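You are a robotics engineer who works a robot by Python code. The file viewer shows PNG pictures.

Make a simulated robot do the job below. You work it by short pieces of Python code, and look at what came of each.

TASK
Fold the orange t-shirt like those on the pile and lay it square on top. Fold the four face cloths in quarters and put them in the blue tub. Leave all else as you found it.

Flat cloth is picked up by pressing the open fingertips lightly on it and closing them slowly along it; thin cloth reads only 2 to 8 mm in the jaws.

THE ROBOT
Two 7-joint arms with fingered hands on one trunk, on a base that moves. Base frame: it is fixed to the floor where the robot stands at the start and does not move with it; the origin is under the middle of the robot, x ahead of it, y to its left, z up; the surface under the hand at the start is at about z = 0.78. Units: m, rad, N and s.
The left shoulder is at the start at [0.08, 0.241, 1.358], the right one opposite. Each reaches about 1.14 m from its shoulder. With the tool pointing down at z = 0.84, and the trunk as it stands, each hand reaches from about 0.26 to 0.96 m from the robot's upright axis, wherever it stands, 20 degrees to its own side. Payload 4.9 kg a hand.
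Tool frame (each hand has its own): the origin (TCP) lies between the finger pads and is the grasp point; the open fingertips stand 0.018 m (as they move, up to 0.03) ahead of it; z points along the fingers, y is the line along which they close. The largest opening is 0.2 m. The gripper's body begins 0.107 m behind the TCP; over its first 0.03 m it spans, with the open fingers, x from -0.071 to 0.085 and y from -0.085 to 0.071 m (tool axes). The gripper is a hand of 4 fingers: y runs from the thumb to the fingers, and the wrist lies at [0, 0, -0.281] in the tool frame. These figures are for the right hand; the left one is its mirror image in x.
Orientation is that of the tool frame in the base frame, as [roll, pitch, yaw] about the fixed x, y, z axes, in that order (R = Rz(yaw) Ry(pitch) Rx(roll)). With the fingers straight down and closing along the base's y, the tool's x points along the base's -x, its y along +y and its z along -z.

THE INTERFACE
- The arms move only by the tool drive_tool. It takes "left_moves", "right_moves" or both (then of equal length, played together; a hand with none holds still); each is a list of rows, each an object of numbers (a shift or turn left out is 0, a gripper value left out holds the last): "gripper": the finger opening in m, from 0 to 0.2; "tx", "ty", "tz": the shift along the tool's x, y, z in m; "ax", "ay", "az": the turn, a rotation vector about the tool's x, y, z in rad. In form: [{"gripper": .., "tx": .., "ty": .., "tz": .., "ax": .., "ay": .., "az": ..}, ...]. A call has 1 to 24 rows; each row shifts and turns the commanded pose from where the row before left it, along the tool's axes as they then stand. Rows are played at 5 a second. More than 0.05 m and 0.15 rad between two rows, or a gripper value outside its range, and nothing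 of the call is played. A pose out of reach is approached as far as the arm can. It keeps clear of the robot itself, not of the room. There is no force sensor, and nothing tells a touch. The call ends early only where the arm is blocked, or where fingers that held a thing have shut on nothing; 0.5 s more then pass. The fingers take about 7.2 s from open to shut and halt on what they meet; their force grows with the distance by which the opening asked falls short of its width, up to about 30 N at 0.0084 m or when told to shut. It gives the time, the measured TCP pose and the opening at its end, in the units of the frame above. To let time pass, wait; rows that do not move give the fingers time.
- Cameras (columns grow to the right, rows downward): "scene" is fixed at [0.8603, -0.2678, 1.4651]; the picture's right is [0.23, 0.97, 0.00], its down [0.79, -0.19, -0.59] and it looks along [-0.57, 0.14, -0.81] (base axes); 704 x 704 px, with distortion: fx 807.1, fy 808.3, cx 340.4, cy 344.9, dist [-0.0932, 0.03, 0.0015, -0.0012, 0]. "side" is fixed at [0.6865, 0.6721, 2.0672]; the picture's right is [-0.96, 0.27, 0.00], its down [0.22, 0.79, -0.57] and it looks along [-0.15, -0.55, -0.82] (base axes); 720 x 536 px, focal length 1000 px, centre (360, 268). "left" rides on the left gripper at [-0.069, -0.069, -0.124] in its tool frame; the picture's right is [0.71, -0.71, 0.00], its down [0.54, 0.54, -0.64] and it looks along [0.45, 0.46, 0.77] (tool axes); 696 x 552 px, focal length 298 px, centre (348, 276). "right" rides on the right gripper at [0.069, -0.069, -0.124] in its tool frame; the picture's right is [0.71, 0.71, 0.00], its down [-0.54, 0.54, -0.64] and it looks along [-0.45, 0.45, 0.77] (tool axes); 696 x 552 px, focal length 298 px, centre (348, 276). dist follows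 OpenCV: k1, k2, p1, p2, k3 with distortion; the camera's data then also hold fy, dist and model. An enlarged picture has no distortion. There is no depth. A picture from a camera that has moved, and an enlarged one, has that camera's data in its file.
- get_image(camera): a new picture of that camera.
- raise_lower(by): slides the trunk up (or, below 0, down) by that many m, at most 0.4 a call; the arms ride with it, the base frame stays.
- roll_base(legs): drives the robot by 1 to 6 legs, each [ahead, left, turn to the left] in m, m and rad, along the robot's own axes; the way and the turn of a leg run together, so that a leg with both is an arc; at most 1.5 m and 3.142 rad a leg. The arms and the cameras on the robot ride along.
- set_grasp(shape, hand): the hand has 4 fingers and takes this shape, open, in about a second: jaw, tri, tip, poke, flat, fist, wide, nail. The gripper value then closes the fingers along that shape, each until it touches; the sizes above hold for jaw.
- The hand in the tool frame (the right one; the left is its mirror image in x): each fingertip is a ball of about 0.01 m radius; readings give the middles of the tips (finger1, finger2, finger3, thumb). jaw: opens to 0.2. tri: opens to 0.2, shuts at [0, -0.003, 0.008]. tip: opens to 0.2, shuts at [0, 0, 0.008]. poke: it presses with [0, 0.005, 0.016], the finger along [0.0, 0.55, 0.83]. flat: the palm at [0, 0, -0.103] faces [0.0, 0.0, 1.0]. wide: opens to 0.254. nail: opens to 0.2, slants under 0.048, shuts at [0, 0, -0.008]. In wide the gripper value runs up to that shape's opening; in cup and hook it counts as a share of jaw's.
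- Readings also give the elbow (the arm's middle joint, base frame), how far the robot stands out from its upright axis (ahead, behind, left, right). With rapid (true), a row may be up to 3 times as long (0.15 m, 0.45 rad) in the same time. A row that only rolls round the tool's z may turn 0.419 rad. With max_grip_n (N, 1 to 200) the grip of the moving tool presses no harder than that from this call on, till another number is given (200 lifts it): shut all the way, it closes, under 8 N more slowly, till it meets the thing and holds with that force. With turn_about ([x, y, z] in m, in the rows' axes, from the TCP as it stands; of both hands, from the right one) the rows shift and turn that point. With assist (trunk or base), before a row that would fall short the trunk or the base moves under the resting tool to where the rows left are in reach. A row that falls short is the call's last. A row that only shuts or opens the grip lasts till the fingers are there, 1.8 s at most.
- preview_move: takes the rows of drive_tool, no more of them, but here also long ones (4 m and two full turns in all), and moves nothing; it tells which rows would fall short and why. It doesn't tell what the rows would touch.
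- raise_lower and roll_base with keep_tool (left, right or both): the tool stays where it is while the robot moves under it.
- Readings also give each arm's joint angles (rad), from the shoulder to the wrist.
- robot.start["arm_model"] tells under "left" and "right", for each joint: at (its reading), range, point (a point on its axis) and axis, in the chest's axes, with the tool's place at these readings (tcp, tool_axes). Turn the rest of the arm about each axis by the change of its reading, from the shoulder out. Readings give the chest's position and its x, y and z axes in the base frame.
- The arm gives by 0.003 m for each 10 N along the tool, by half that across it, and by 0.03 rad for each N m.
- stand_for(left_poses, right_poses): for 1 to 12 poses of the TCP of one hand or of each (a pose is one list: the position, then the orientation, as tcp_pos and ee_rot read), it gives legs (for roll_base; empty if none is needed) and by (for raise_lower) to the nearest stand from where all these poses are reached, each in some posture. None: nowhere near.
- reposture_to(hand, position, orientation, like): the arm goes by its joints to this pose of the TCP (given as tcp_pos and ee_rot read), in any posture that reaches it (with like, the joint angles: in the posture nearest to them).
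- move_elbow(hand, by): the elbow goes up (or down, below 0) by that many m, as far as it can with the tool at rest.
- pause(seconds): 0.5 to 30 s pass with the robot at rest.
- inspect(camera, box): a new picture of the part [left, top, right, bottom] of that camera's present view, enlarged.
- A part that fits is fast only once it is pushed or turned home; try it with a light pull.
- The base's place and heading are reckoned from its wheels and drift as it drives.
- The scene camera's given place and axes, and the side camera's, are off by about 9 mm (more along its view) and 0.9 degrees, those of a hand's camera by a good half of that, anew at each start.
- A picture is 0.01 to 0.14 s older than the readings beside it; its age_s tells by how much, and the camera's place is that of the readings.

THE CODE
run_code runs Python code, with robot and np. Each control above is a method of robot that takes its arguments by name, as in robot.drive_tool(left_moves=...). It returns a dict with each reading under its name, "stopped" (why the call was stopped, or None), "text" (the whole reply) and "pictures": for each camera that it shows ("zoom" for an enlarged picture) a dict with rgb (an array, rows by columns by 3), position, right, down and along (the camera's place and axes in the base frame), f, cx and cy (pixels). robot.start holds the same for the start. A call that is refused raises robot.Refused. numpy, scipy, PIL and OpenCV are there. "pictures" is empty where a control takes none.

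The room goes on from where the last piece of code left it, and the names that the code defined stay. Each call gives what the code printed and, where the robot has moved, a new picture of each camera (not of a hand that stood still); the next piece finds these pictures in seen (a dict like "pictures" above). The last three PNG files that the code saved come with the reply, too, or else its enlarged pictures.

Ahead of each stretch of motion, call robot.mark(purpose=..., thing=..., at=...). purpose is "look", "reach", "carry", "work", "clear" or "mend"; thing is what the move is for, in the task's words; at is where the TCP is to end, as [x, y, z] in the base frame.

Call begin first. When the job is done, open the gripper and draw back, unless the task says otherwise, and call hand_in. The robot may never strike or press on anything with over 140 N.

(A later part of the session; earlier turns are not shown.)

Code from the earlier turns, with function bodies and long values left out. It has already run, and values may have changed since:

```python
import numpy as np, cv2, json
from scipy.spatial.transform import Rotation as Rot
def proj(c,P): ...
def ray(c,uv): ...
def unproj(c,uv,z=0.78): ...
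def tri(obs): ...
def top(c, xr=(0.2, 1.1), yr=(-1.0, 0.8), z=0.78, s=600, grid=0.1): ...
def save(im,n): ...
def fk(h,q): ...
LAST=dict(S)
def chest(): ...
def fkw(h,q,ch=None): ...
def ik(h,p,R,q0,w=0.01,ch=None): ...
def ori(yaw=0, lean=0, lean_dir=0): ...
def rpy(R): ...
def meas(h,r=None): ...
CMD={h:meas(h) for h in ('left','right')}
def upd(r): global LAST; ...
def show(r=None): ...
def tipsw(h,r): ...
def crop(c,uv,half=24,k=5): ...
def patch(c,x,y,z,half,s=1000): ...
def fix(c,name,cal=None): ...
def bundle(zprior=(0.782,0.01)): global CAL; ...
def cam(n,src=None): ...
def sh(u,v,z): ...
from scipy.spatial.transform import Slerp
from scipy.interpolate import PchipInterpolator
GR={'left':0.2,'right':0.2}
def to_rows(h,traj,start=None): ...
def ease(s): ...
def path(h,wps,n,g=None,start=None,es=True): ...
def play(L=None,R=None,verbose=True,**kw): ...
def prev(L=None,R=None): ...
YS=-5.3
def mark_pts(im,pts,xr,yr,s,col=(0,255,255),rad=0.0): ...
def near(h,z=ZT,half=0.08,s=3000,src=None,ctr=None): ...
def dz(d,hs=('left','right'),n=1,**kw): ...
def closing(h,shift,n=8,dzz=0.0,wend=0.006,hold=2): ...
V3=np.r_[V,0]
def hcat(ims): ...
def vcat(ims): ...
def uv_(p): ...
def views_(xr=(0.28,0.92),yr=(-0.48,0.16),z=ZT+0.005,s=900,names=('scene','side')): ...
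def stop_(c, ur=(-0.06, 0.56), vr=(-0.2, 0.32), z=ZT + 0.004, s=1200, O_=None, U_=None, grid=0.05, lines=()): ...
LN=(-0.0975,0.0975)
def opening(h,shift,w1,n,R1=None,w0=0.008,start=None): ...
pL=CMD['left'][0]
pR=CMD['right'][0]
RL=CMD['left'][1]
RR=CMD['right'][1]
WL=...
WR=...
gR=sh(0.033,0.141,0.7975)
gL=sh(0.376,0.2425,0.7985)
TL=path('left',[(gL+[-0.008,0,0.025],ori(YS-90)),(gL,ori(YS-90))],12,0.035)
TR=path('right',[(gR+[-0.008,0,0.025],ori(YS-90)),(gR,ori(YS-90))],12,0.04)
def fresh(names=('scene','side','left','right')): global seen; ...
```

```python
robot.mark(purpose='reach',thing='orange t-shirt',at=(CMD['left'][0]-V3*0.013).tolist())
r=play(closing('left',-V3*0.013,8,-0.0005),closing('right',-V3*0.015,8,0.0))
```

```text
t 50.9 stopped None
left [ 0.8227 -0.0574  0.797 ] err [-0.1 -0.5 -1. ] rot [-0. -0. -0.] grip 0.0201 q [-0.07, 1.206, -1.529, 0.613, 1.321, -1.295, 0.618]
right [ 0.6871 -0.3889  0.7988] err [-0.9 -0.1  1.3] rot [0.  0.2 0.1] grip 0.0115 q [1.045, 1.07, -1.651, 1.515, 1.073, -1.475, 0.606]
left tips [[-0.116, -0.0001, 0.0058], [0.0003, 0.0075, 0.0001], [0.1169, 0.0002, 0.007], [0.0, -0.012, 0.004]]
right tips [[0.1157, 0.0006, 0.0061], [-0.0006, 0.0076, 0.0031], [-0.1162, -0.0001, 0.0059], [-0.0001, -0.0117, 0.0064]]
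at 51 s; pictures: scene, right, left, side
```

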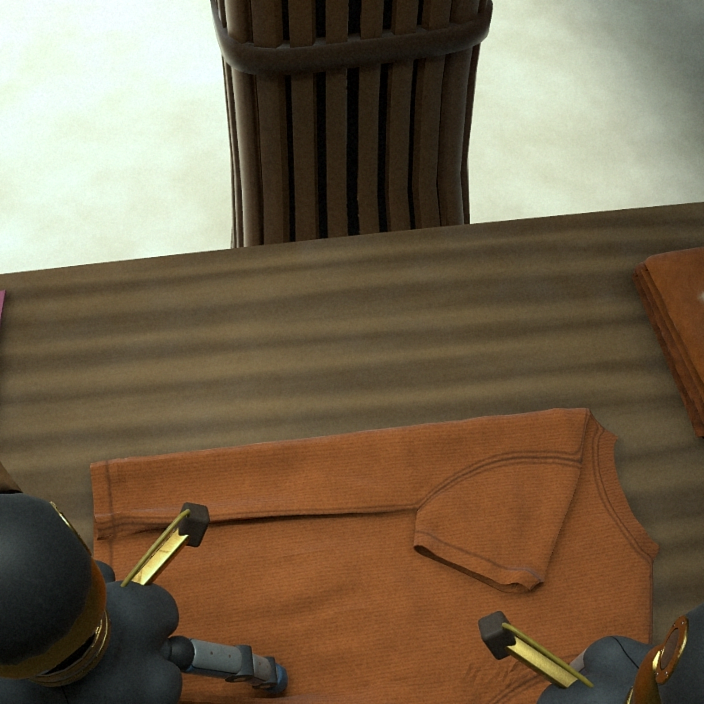

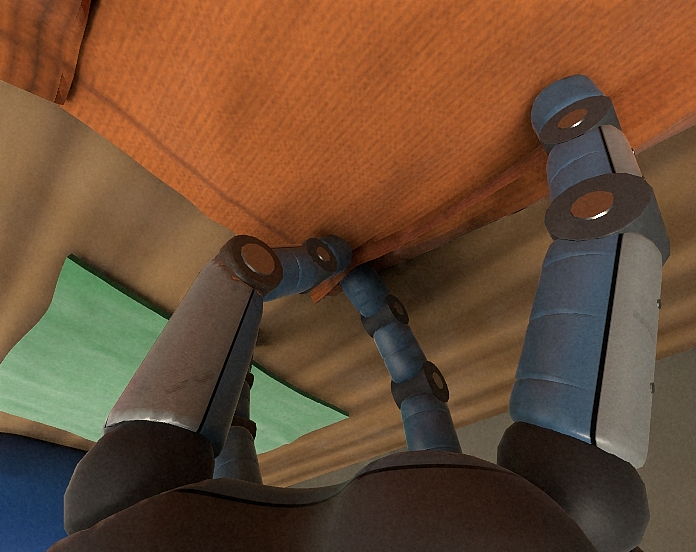

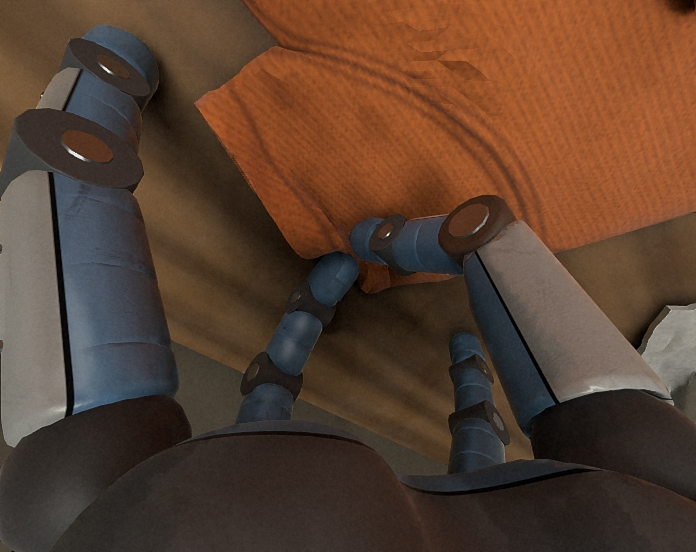

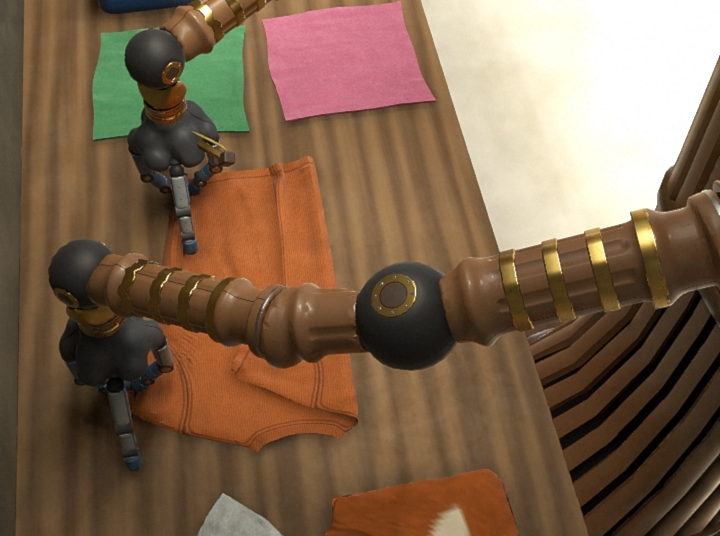

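```python
save(hcat([stop_(cam('scene'),lines=LN),stop_(cam('side'),lines=LN)]),'a.png')
print(uv_(CMD['left'][0]),uv_(CMD['right'][0]))
```

```text
[0.376  0.2295] [0.033 0.126]
at 51 s; pictures: a.png
```

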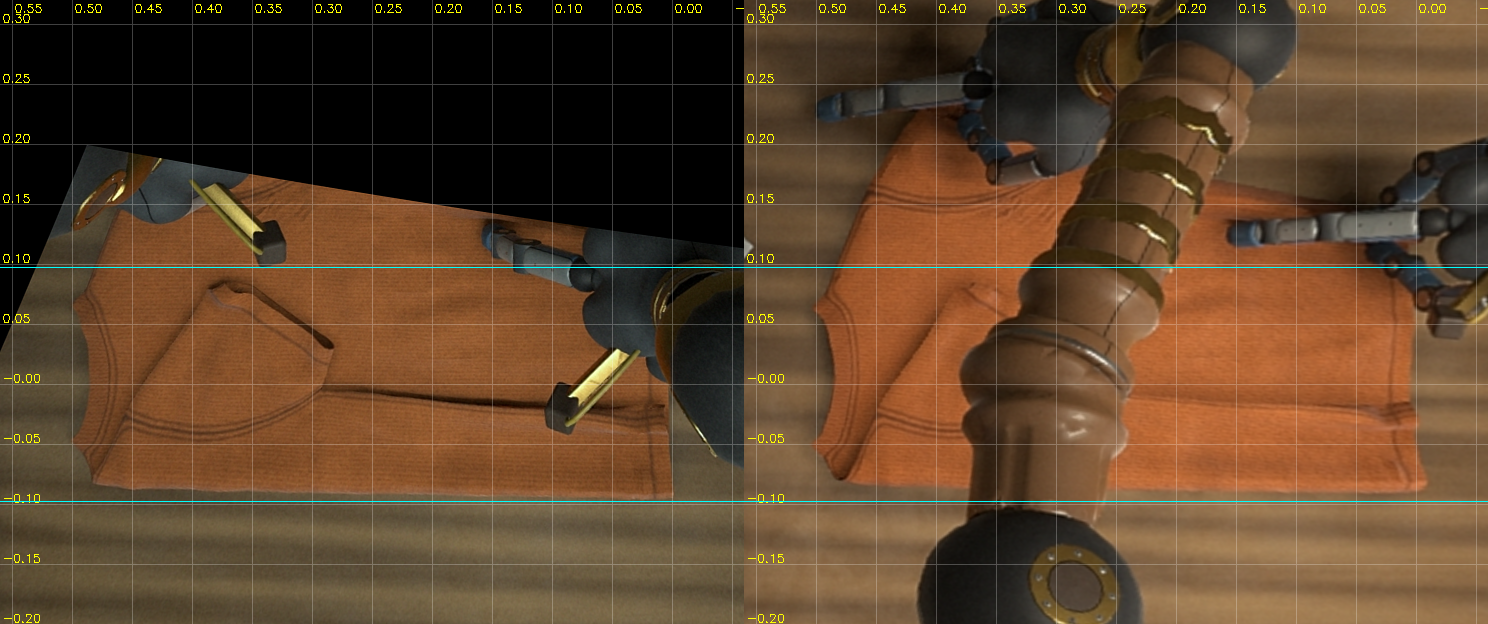

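```python
uL,vL=uv_(CMD['left'][0]); uR,vR=uv_(CMD['right'][0])
WL=[(sh(uL,0.104+0.128*np.cos(t),0.802+0.115*np.sin(t)+0.004*t/np.pi),ori(YS-90)) for t in np.radians([12,30,55,80,105,130,150,168])]
WR=[(sh(uR,0.126,0.815),ori(YS-90-14)),(sh(uR,0.121,0.825),ori(YS-90-30)),(sh(uR,0.107,0.834),ori(YS-90-35)),(sh(uR,0.090,0.835),ori(YS-90-33)),(sh(uR,0.074,0.831),ori(YS-90-25)),(sh(uR,0.062,0.822),ori(YS-90-15))]
TL=path('left',WL,22); TR=path('right',WR,22)
robot.mark(purpose='work',thing='orange t-shirt',at=WL[-1][0].tolist())
r=play(TL,TR)
fresh(); LN=(-0.088,0.103)
save(vcat([hcat([stop_(cam('scene'),lines=LN),stop_(cam('side'),lines=LN)]),hcat([stop_(cam('left'),lines=LN),stop_(cam('right'),lines=LN)])]),'a.png')
```

```text
t 55.9 stopped None
left [ 0.5725 -0.0342  0.8283] err [-0.7 -0.5 -1.3] rot [-0. -0. -0.] grip 0.018 q [0.401, 1.18, -1.789, 1.754, 1.141, -1.442, 1.333]
right [ 0.6235 -0.3826  0.8219] err [-0.8  0.3 -0.1] rot [ 0.2  0.2 -0.1] grip 0.0112 q [1.196, 1.037, -1.682, 1.751, 1.03, -1.566, 0.942]
left tips [[-0.116, -0.0001, 0.0058], [-0.0004, 0.0081, 0.0017], [0.1169, 0.0002, 0.007], [0.0002, -0.0123, 0.0046]]
right tips [[0.1157, 0.0006, 0.0061], [0.0006, 0.0055, 0.0029], [-0.1146, -0.0005, 0.0058], [-0.0002, -0.0135, 0.0059]]
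at 56 s; pictures: scene, right, left, side, a.png
```

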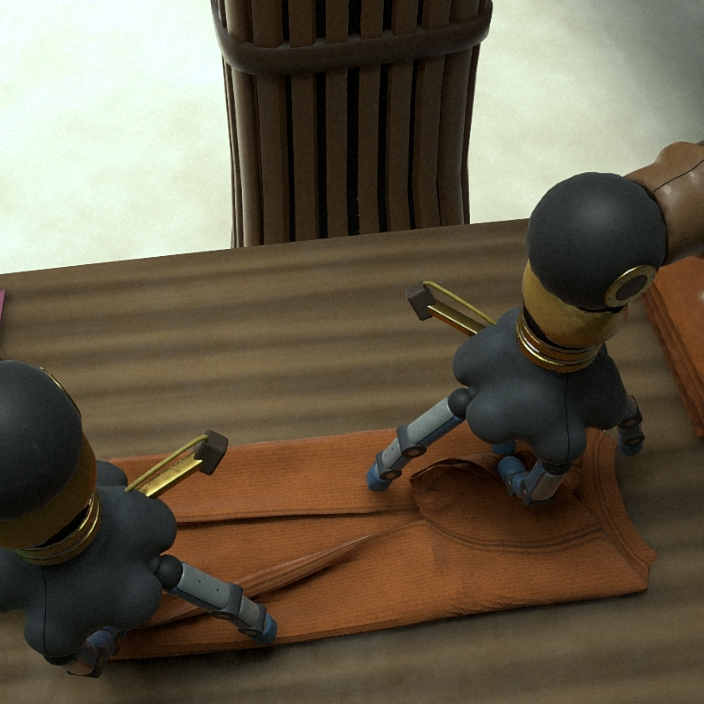

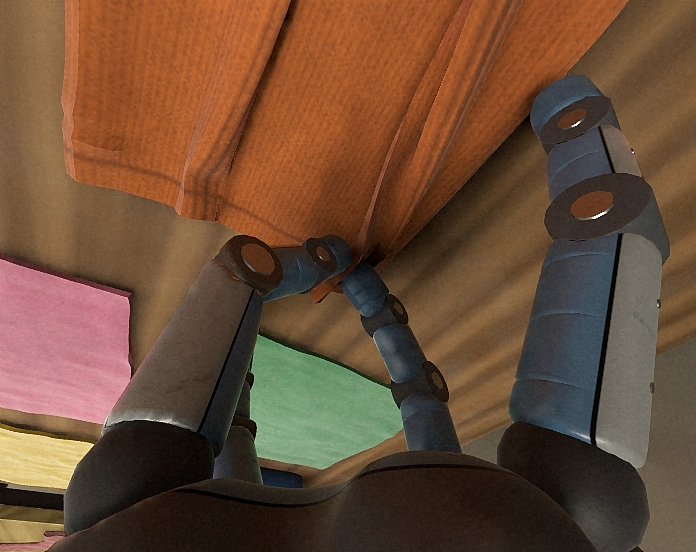

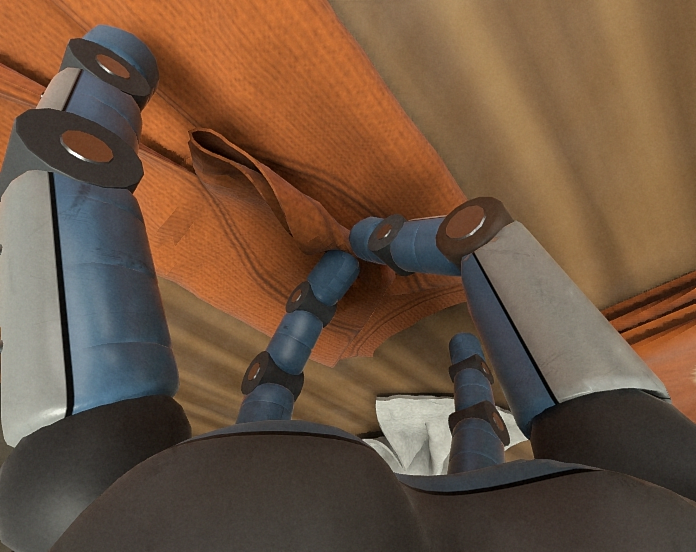

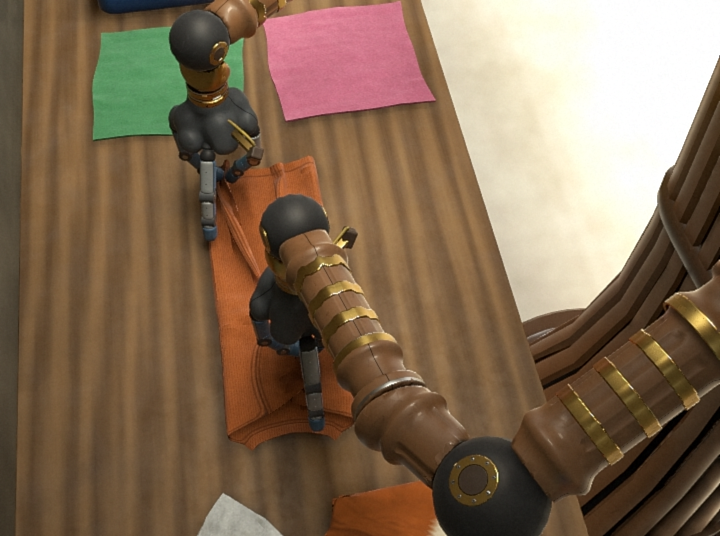

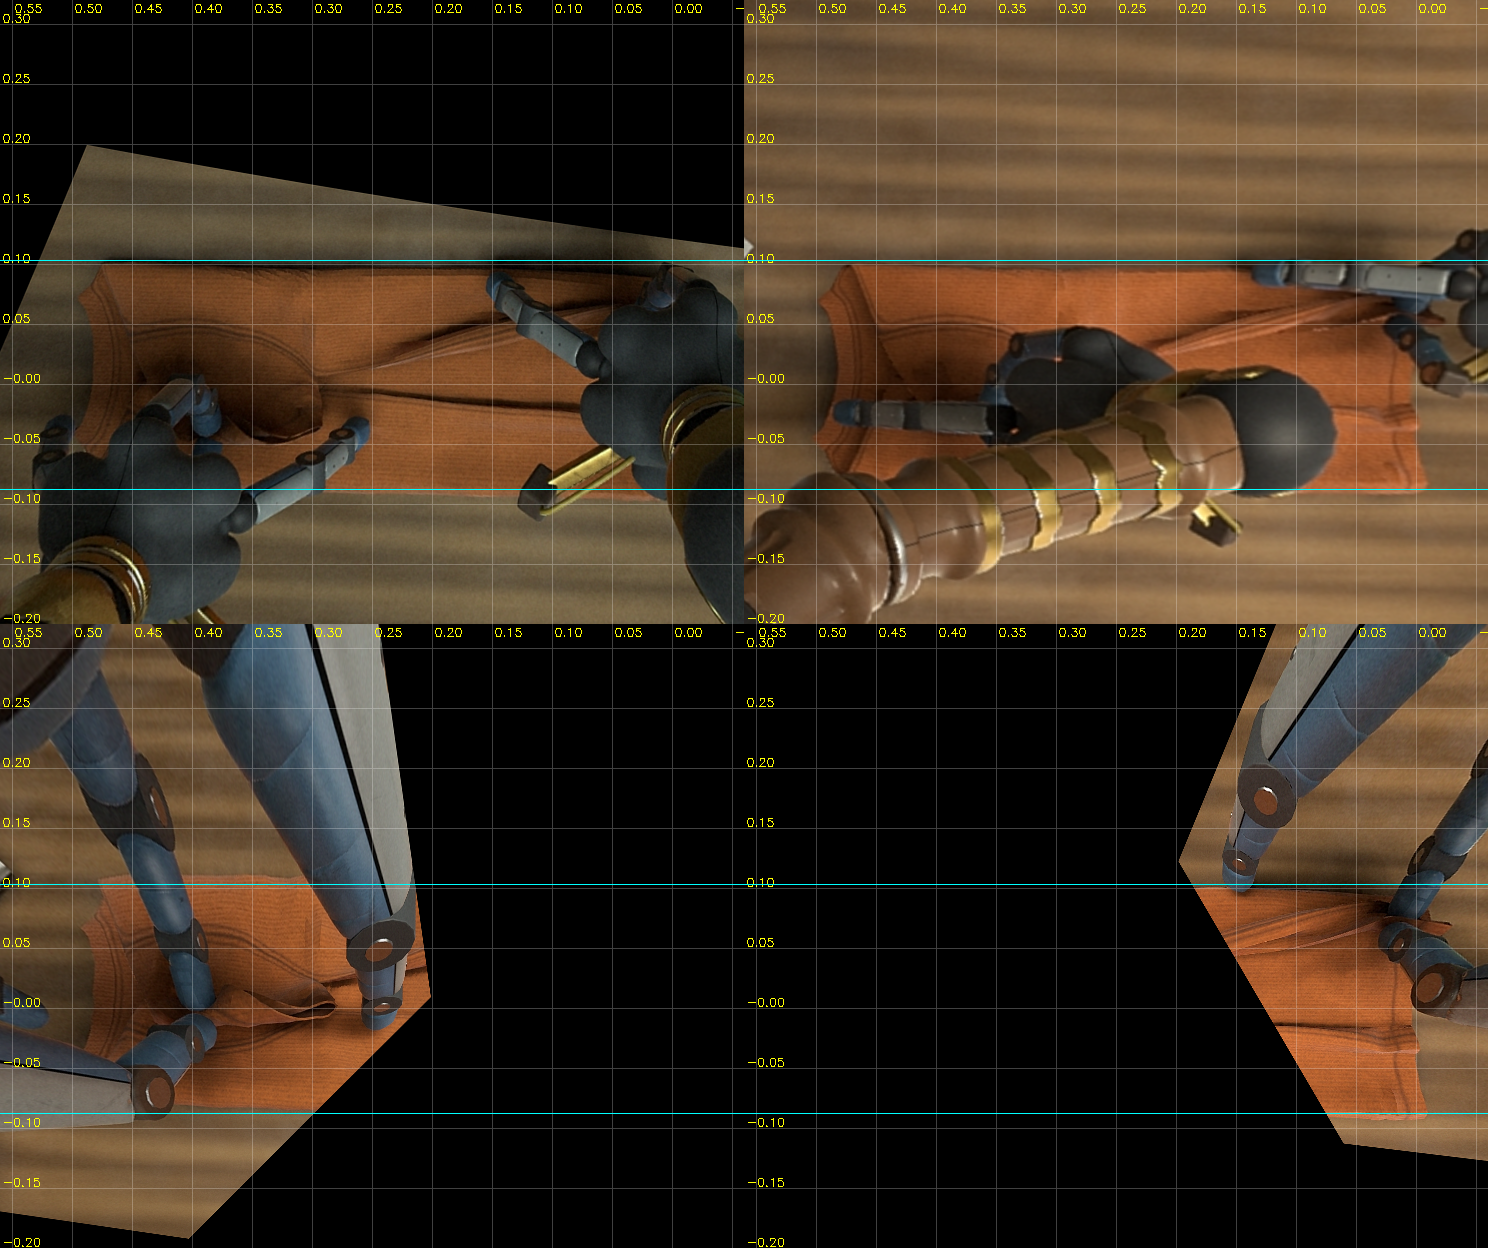

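```python
def tip_pose(tip,R,w,s):
    return np.array(tip)-R@np.array([0,s*(w/2+0.01),0.008])
def brush(h,keys,s,counts):
    """keys: (tip centre,R,w) of the trailing fingertip (side s of tool y); counts: rows for each leg"""
    p,R=CMD[h]; w=0.004 if GR[h]<0.004 else GR[h]
    K=[(p+R@np.array([0,s*(w/2+0.01),0.008]),R,w)]+keys; t=np.r_[0,np.cumsum(counts)]
    P=PchipInterpolator(t,np.array([k[0] for k in K])); Q=Slerp(t,Rot.from_matrix([k[1] for k in K])); out=[]
    for i in range(1,t[-1]+1):
        wi=float(np.interp(i,t,[k[2] for k in K])); Ri=Q(i).as_matrix()
        out.append((tip_pose(P(i),Ri,wi,s),Ri,None if wi<=0.0041 else max(wi,0.012)))
    return out
Rt=ori(YS-90,12,YS+180); Rt2=ori(YS-98,12,YS+180)
KL=[(sh(uL,-0.013,0.813),ori(YS-90),0.004),(sh(uL,-0.017,0.812),Rt,0.045),(sh(uL,-0.028,0.8065),Rt,0.045),(sh(uL,-0.060,0.8055),Rt,0.045),(sh(uL,-0.080,0.813),Rt,0.045),(sh(uL,-0.095,0.85),Rt,0.045)]
KR=[(sh(uR,0.073,0.808),ori(YS-98),0.004),(sh(uR,0.066,0.807),Rt2,0.045),(sh(uR,0.053,0.801),Rt2,0.045),(sh(uR,0.025,0.800),Rt2,0.045),(sh(uR,0.007,0.809),Rt2,0.045),(sh(uR,-0.008,0.85),Rt2,0.045)]
TL=brush('left',KL,1,[3,8,2,4,3,4]); TR=brush('right',KR,1,[3,8,2,4,3,4])
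robot.mark(purpose='work',thing='orange t-shirt',at=TL[-1][0].tolist())
r=play(TL,TR)
fresh()
save(vcat([hcat([stop_(cam('scene'),lines=LN),stop_(cam('side'),lines=LN)]),hcat([stop_(cam('left'),lines=LN),stop_(cam('right'),lines=LN)])]),'a.png')
```

```text
t 61.1 stopped None
left [ 0.4691 -0.0243  0.8636] err [-0.6 -0.3 -1. ] rot [-0.  -0.2 -0. ] grip 0.044 q [0.447, 1.162, -1.772, 1.913, 1.321, -1.56, 1.421]
right [ 0.5238 -0.3684  0.8647] err [-1.5  0.7  0.2] rot [-0.1  0.   0. ] grip 0.0443 q [1.26, 1.138, -1.756, 1.922, 1.253, -1.703, 0.944]
left tips [[-0.1438, 0.0004, -0.011], [-0.0001, 0.0318, 0.0086], [0.1457, 0.0004, -0.0137], [-0.0009, -0.0315, 0.0075]]
right tips [[0.1447, -0.0002, -0.0141], [-0.0002, 0.0316, 0.0086], [-0.1465, -0.0004, -0.0134], [0.0007, -0.0314, 0.0075]]
at 61 s; pictures: scene, right, left, side, a.png
```

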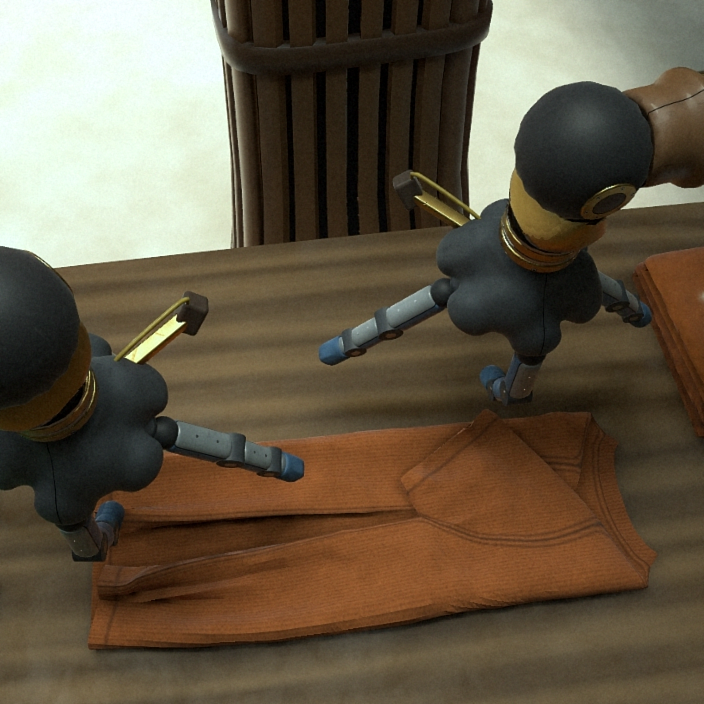

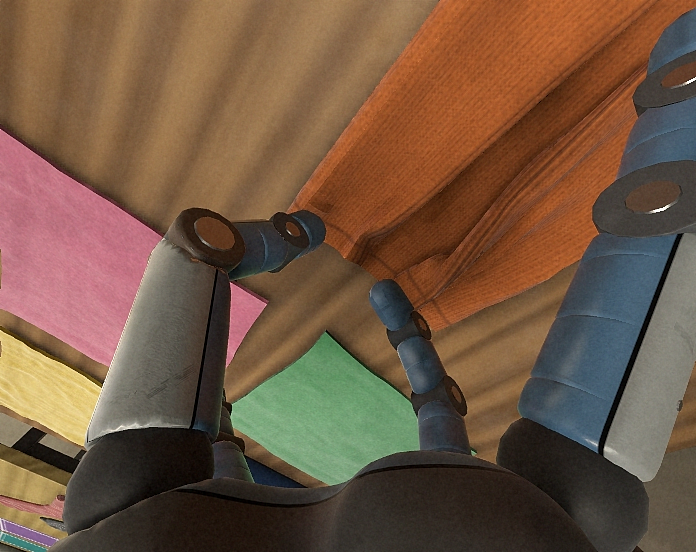

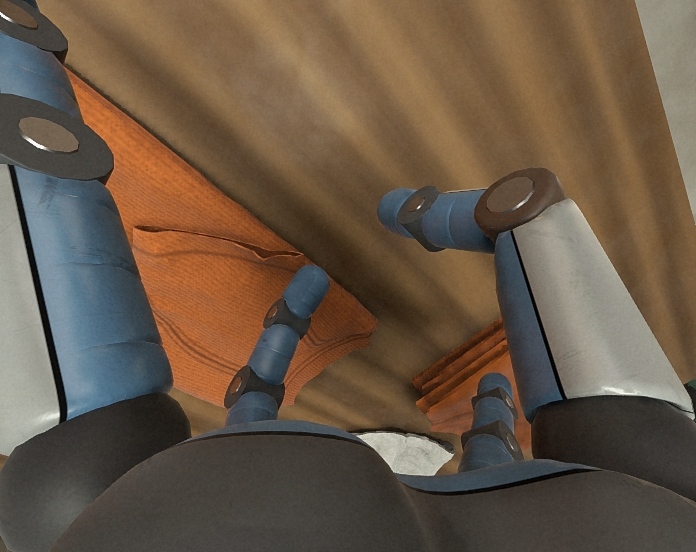

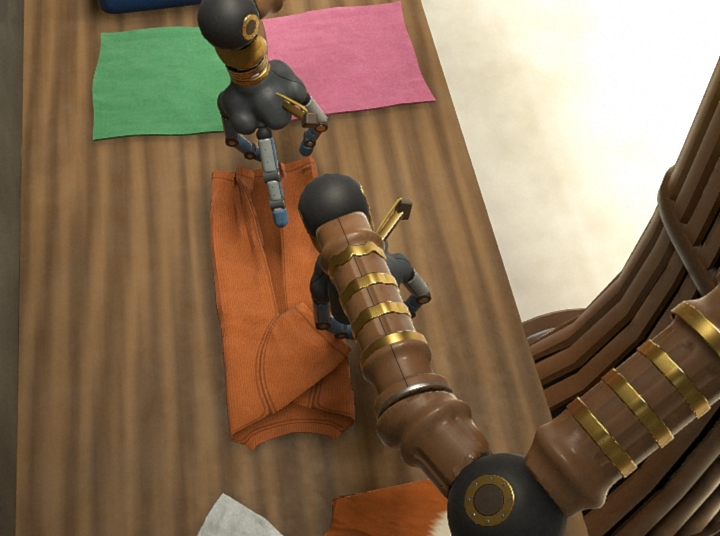

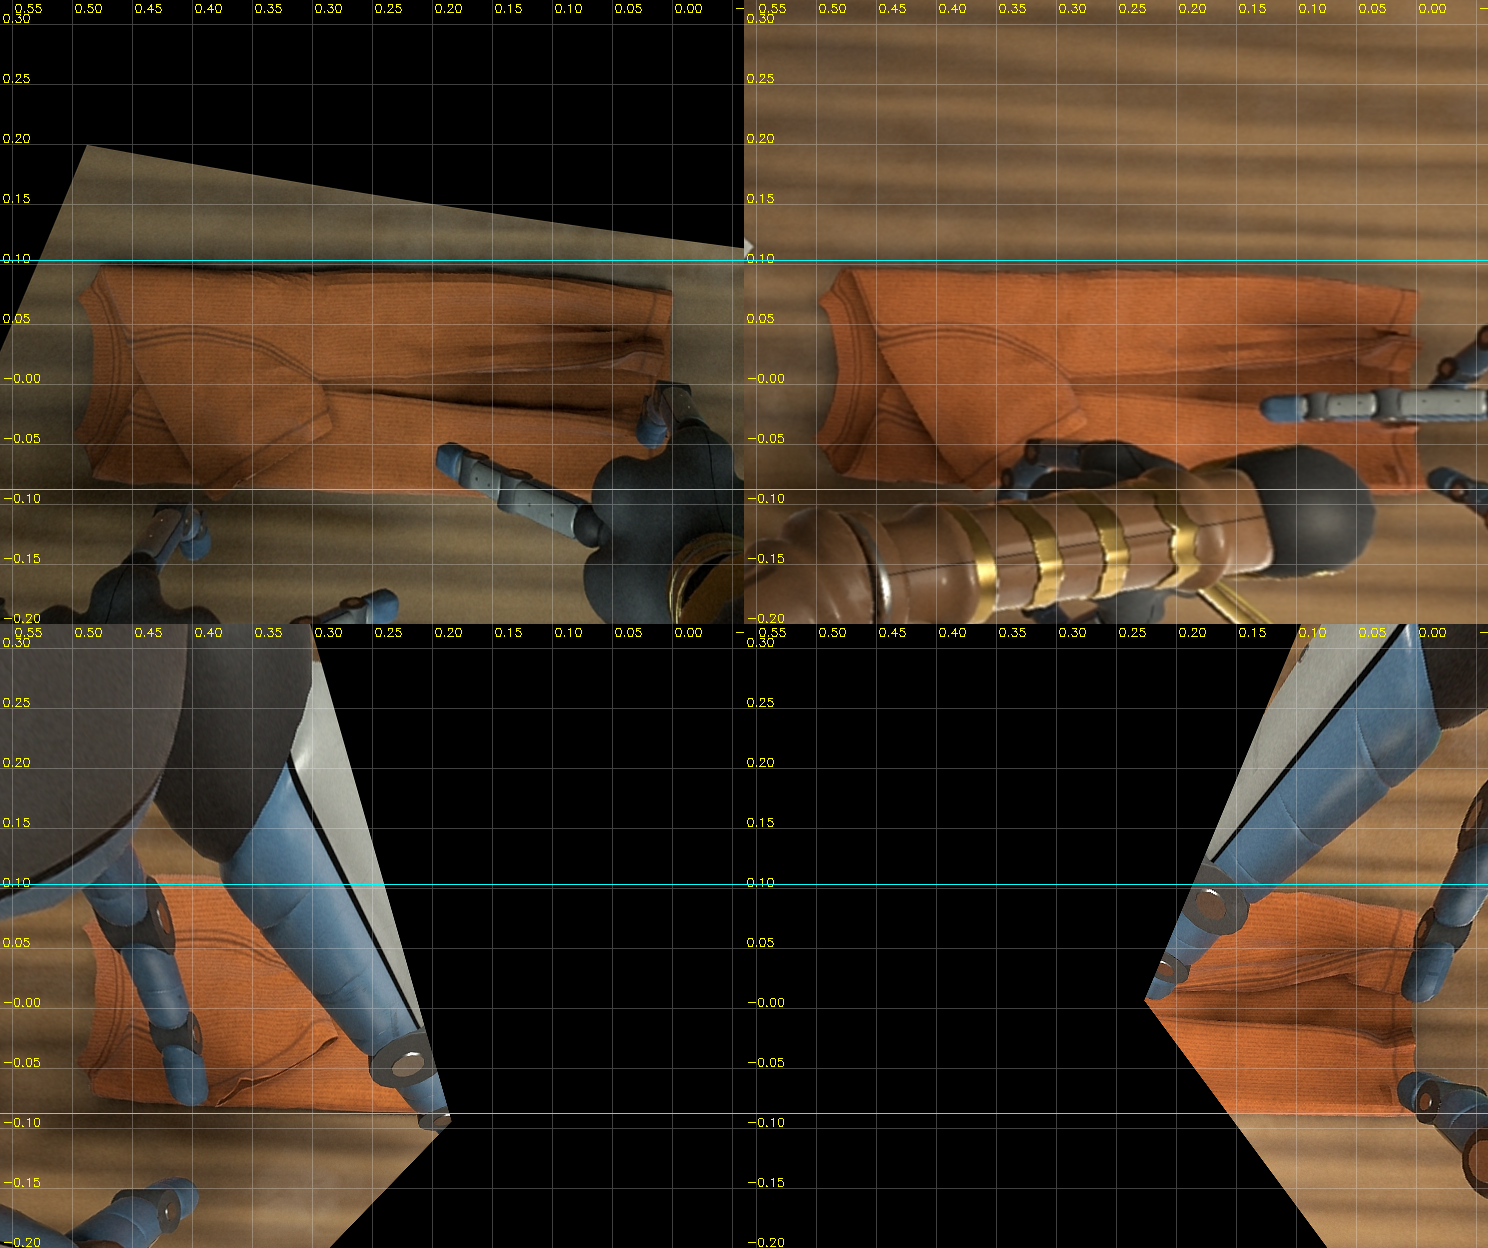

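```python
a_=robot.inspect(camera='right',box=[280,140,560,362]); b_=robot.inspect(camera='scene',box=[70,440,300,670]); c_=robot.inspect(camera='side',box=[190,140,350,260])
```

```text
at 61 s; pictures: 066_zoom.png, 067_zoom.png, 068_zoom.png
```

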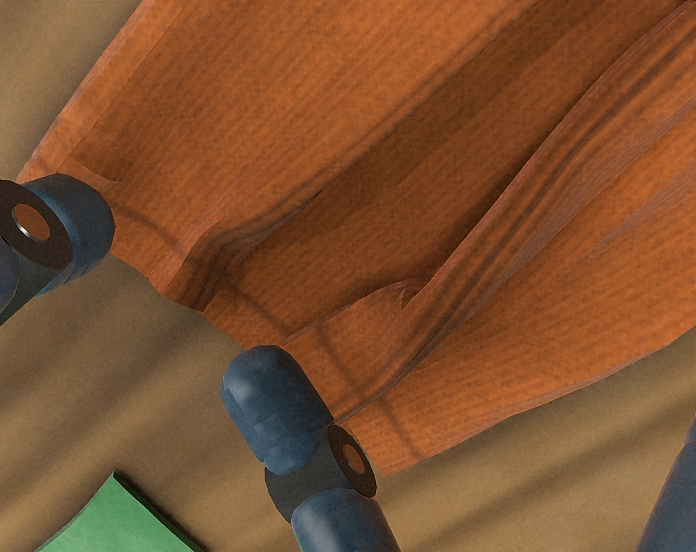

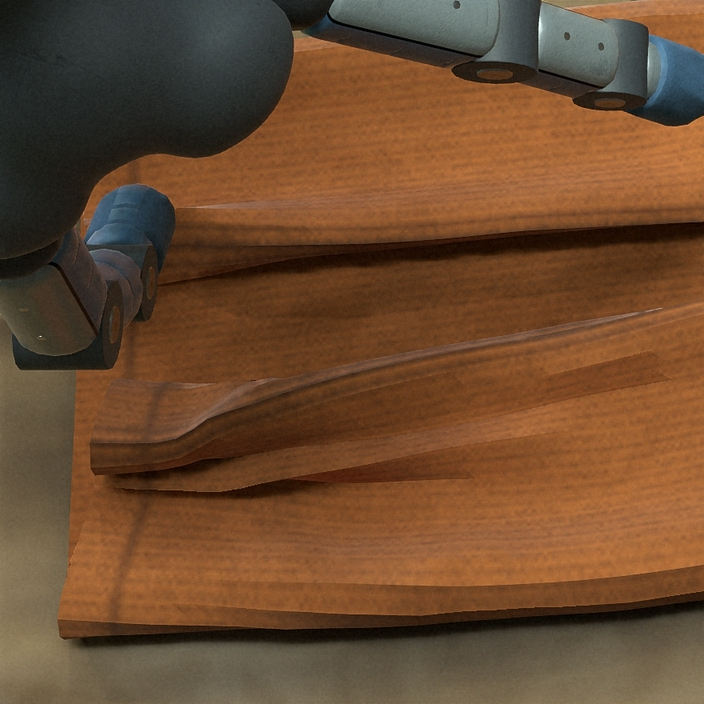

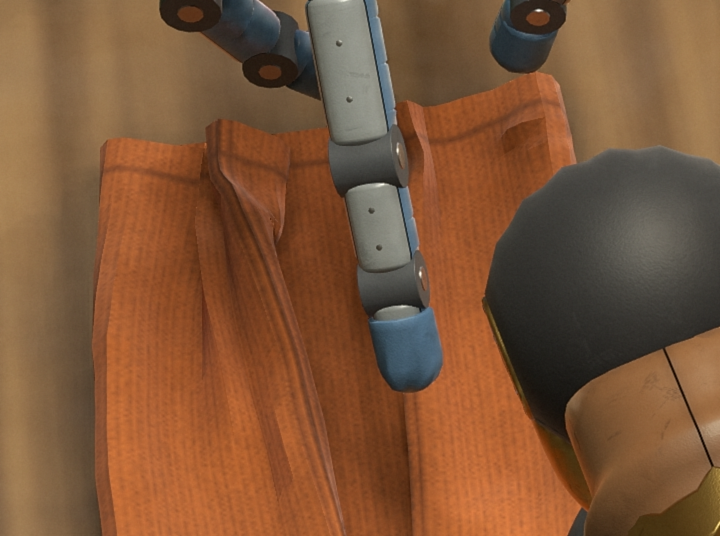

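```python
def two_tip(pa,pb,yaw_hint):
    """pose with the thumb's tip centre at pa and finger2's at pb"""
    pa=np.array(pa);pb=np.array(pb); y=(pb-pa); d=np.linalg.norm(y); y/=d
    z=np.array([0,0,-1.]); z-=y*(z@y); z/=np.linalg.norm(z); R=np.stack([np.cross(y,z),y,z],1)
    return (pa+pb)/2-0.008*z,R,d-0.02
p1,R1_,w1=two_tip(sh(0.027,0.033,0.7975),sh(0.027,0.065,0.7950),0)
p2,R2_,w2=two_tip(sh(0.027,0.008,0.7950),sh(0.027,0.089,0.7945),0)
print(p1,w1,p2,w2)
TR=path('right',[(p1+[-0.01,0,0.035],R1_),(p1+[0,0,0.015],R1_),(p1,R1_)],14,w1)
pk_=np.array([0.36,0.62,1.02])
TL=path('left',[(np.array([0.45,0.10,0.95]),ori(YS-90)),(pk_,ori(YS-90))],24)
TR+=[TR[-1]]*0
TR=path('right',[(p1+[-0.01,0,0.035],R1_),(p1+[0,0,0.015],R1_),(p1,R1_)],24,w1)
robot.mark(purpose='mend',thing='orange t-shirt',at=p1.tolist())
r=play(TL,TR)
```

```text
[ 0.6114 -0.3877  0.8042] 0.012097400019316158 [ 0.6103 -0.3876  0.8027] 0.06100126982492311
t 66.9 stopped None
left [0.359  0.6206 1.0193] err [-1.   0.6 -0.7] rot [ 0.1  0.1 -0. ] grip 0.044 q [1.861, 1.922, -1.957, 2.176, 1.662, -1.063, 0.131]
right [ 0.6102 -0.3863  0.8047] err [-1.2  1.4  0.5] rot [ 0.2  0.2 -0.1] grip 0.0136 q [1.164, 1.108, -1.761, 1.688, 1.14, -1.515, 0.688]
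left tips [[-0.1438, 0.0004, -0.011], [-0.0001, 0.0318, 0.0086], [0.1457, 0.0004, -0.0137], [-0.0009, -0.0315, 0.0075]]
right tips [[0.1456, 0.0, -0.0123], [0.0004, 0.0158, 0.008], [-0.1465, -0.0004, -0.0134], [0.0, -0.0166, 0.008]]
at 67 s; pictures: scene, right, left, side
```

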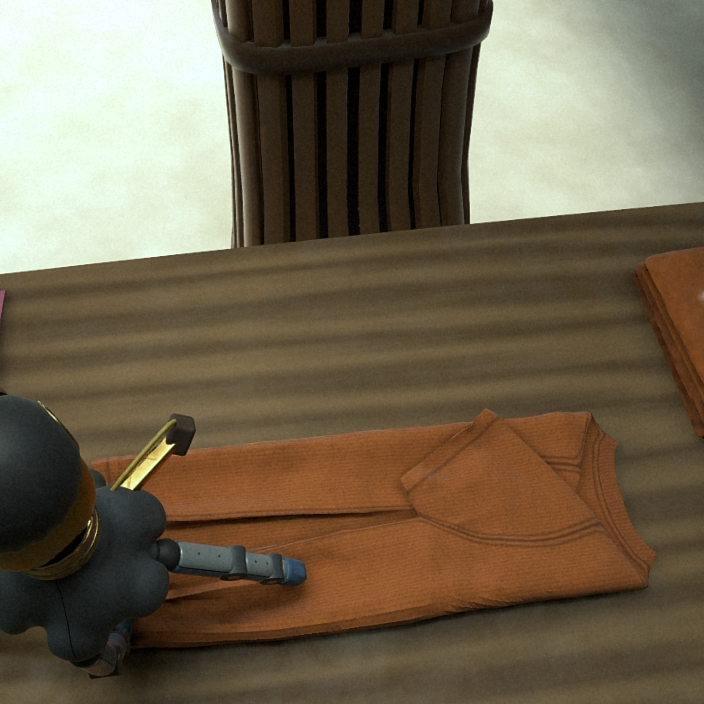

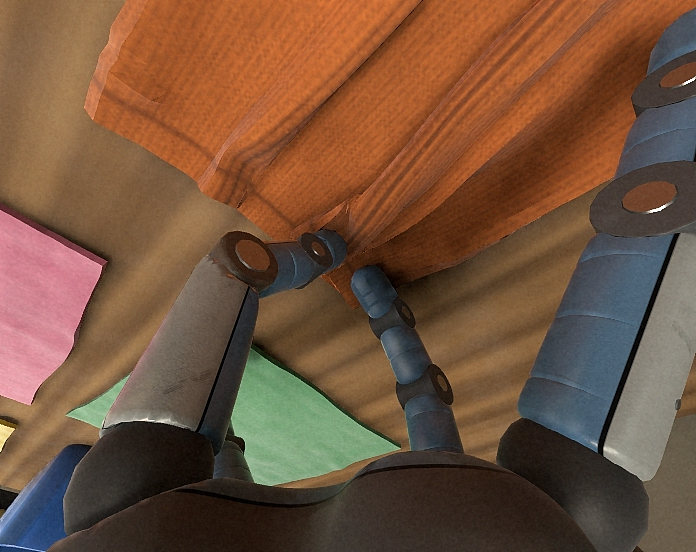

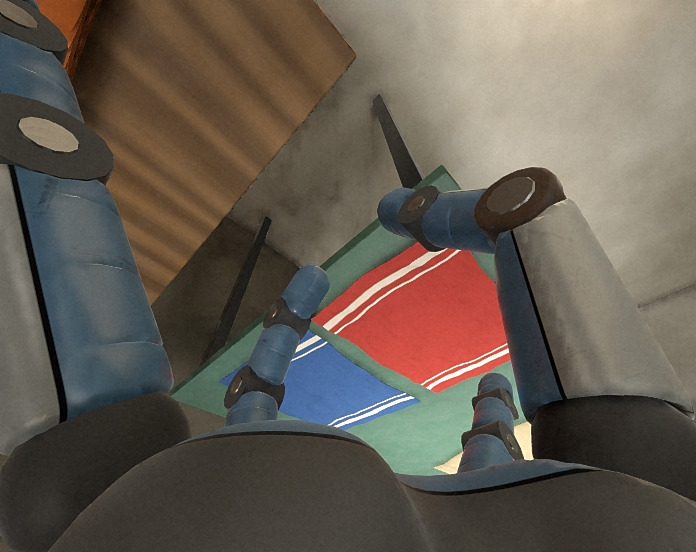

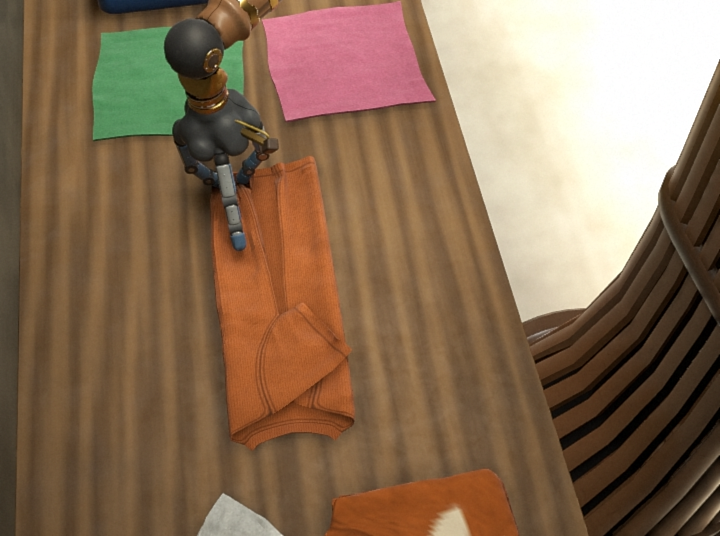

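```python
P4=dict(seen)
TR=[]
for i in range(1,11):
    f_=i/10; pa=sh(0.027,0.033-0.025*f_,0.7965-0.0025*f_); pb=sh(0.027,0.065+0.024*f_,0.7938-0.0003*f_)
    TR.append(two_tip(pa,pb,0))
TR+=[TR[-1]]
TR+=path('right',[(TR[-1][0]+[0,0,0.03],TR[-1][1]),(sh(0.11,0.04,0.87),ori(YS-70))],8,start=TR[-1][:2])
robot.mark(purpose='mend',thing='orange t-shirt',at=TR[10][0].tolist())
r=play(None,TR)
fresh()
save(hcat([stop_(cam('scene'),lines=LN),stop_(cam('side'),lines=LN),stop_(cam('right'),lines=LN,ur=(-0.06,0.25))]),'a.png')
```

```text
t 71.5 stopped None
left [0.359  0.6207 1.0192] err [-1.   0.7 -0.8] rot [ 0.1  0.1 -0. ] grip 0.044 q [1.861, 1.922, -1.957, 2.176, 1.662, -1.063, 0.131]
right [ 0.6088 -0.3022  0.8713] err [-0.7  2.   1.3] rot [ 0.   0.3 -0. ] grip 0.0611 q [1.089, 1.178, -1.742, 1.892, 1.148, -1.545, 0.586]
right tips [[0.1456, 0.0, -0.0123], [-0.0003, 0.0401, 0.0084], [-0.1437, 0.0001, -0.0103], [0.0, -0.0398, 0.008]]
at 72 s; pictures: scene, right, side, a.png
```

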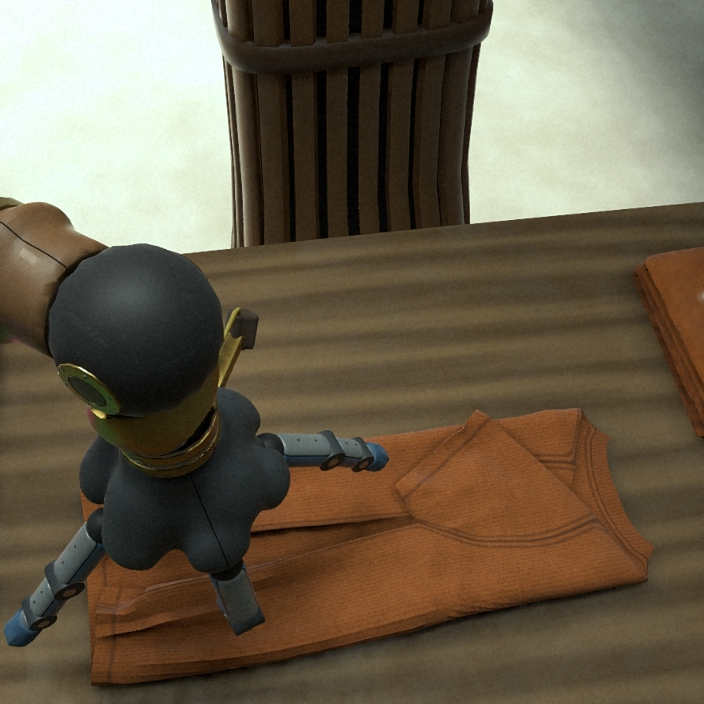

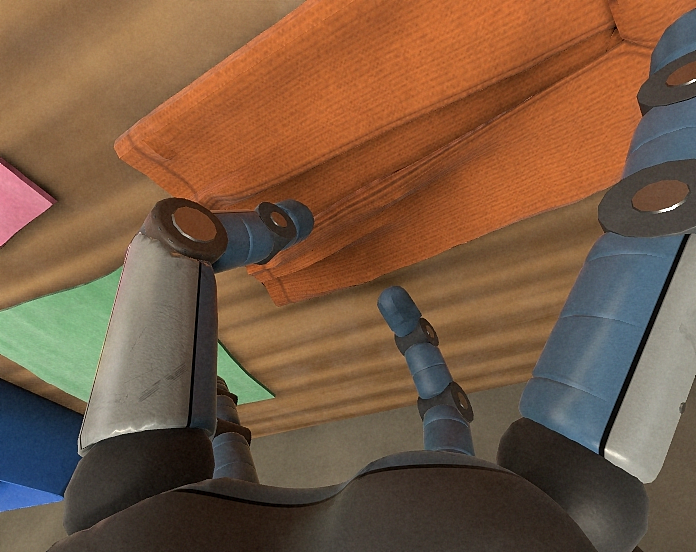

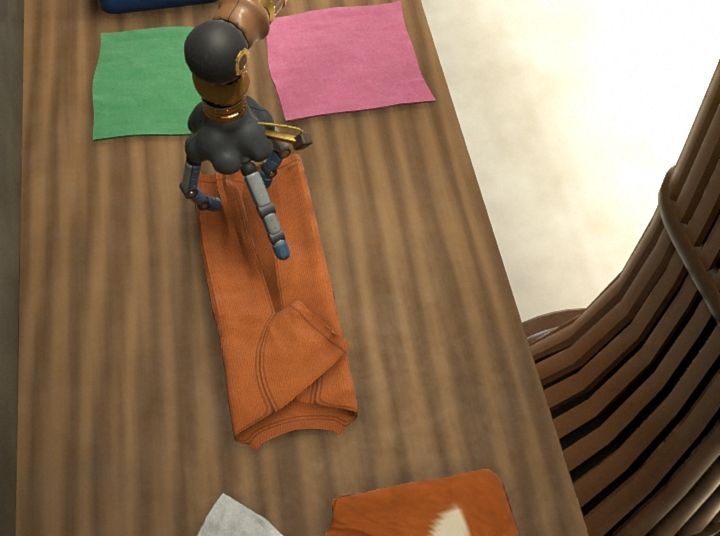

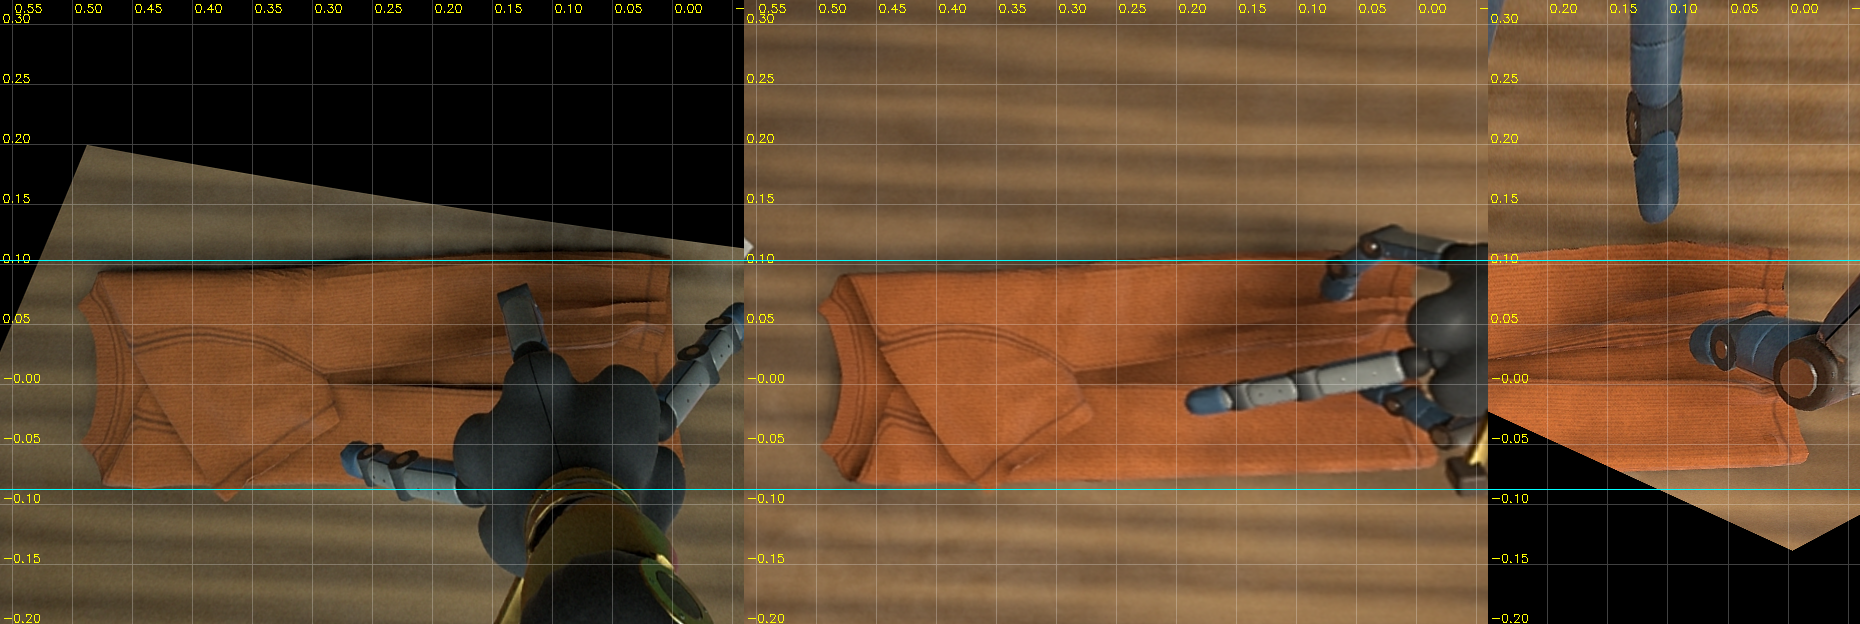

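```python
o_=sh(-0.001,0.018,0)[:2]; c_=sh(0.497,0.003,0)[:2]
O=o_; U=(c_-o_)/np.linalg.norm(c_-o_); V=np.array([U[1],-U[0]]); U3=np.r_[U,0]; V3=np.r_[V,0]; YS=np.degrees(np.arctan2(U[1],U[0]))-90; print(O,U,YS)
LN=(-0.092,0.092)
p1,R1_,w1=two_tip(sh(0.406,0.0,0.7957),sh(0.471,0.0,0.7890),0); print(p1,w1)
TR=path('right',[(sh(0.33,0.0,0.875),ori(YS-15)),(p1+[0,0,0.035],R1_),(p1+[0,0,0.012],R1_)],18,w1)
robot.mark(purpose='reach',thing='orange t-shirt',at=p1.tolist())
r=play(None,TR)
fresh(('right',))
im=stop_(cam('right'),ur=(0.33,0.53),vr=(-0.12,0.12),s=2500,z=0.785)
for t in tipsw('right',LAST):
    u_,v_=uv_(t); cv2.circle(im,(int((0.53-u_)*2500),int((0.12-v_)*2500)),25,(0,255,255),1)
save(im,'a.png')
```

```text
[ 0.5773 -0.4127] [0.0626 0.998 ] -3.587964057963248
[0.6048 0.0258 0.8003] 0.04534439532201667
t 75.6 stopped None
left [0.3585 0.6208 1.0188] err [-1.5  0.8 -1.2] rot [ 0.   0.1 -0. ] grip 0.044 q [1.862, 1.922, -1.957, 2.18, 1.66, -1.063, 0.133]
right [0.6042 0.0272 0.8133] err [-0.6  1.4  1. ] rot [-0.2  0.2  0. ] grip 0.044 q [0.312, 1.204, -1.796, 1.6, 1.176, -1.477, -0.138]
right tips [[0.1426, -0.0001, -0.0112], [0.0, 0.0318, 0.008], [-0.1455, -0.0001, -0.0146], [-0.0001, -0.033, 0.0086]]
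at 76 s; pictures: scene, right, side, a.png
```

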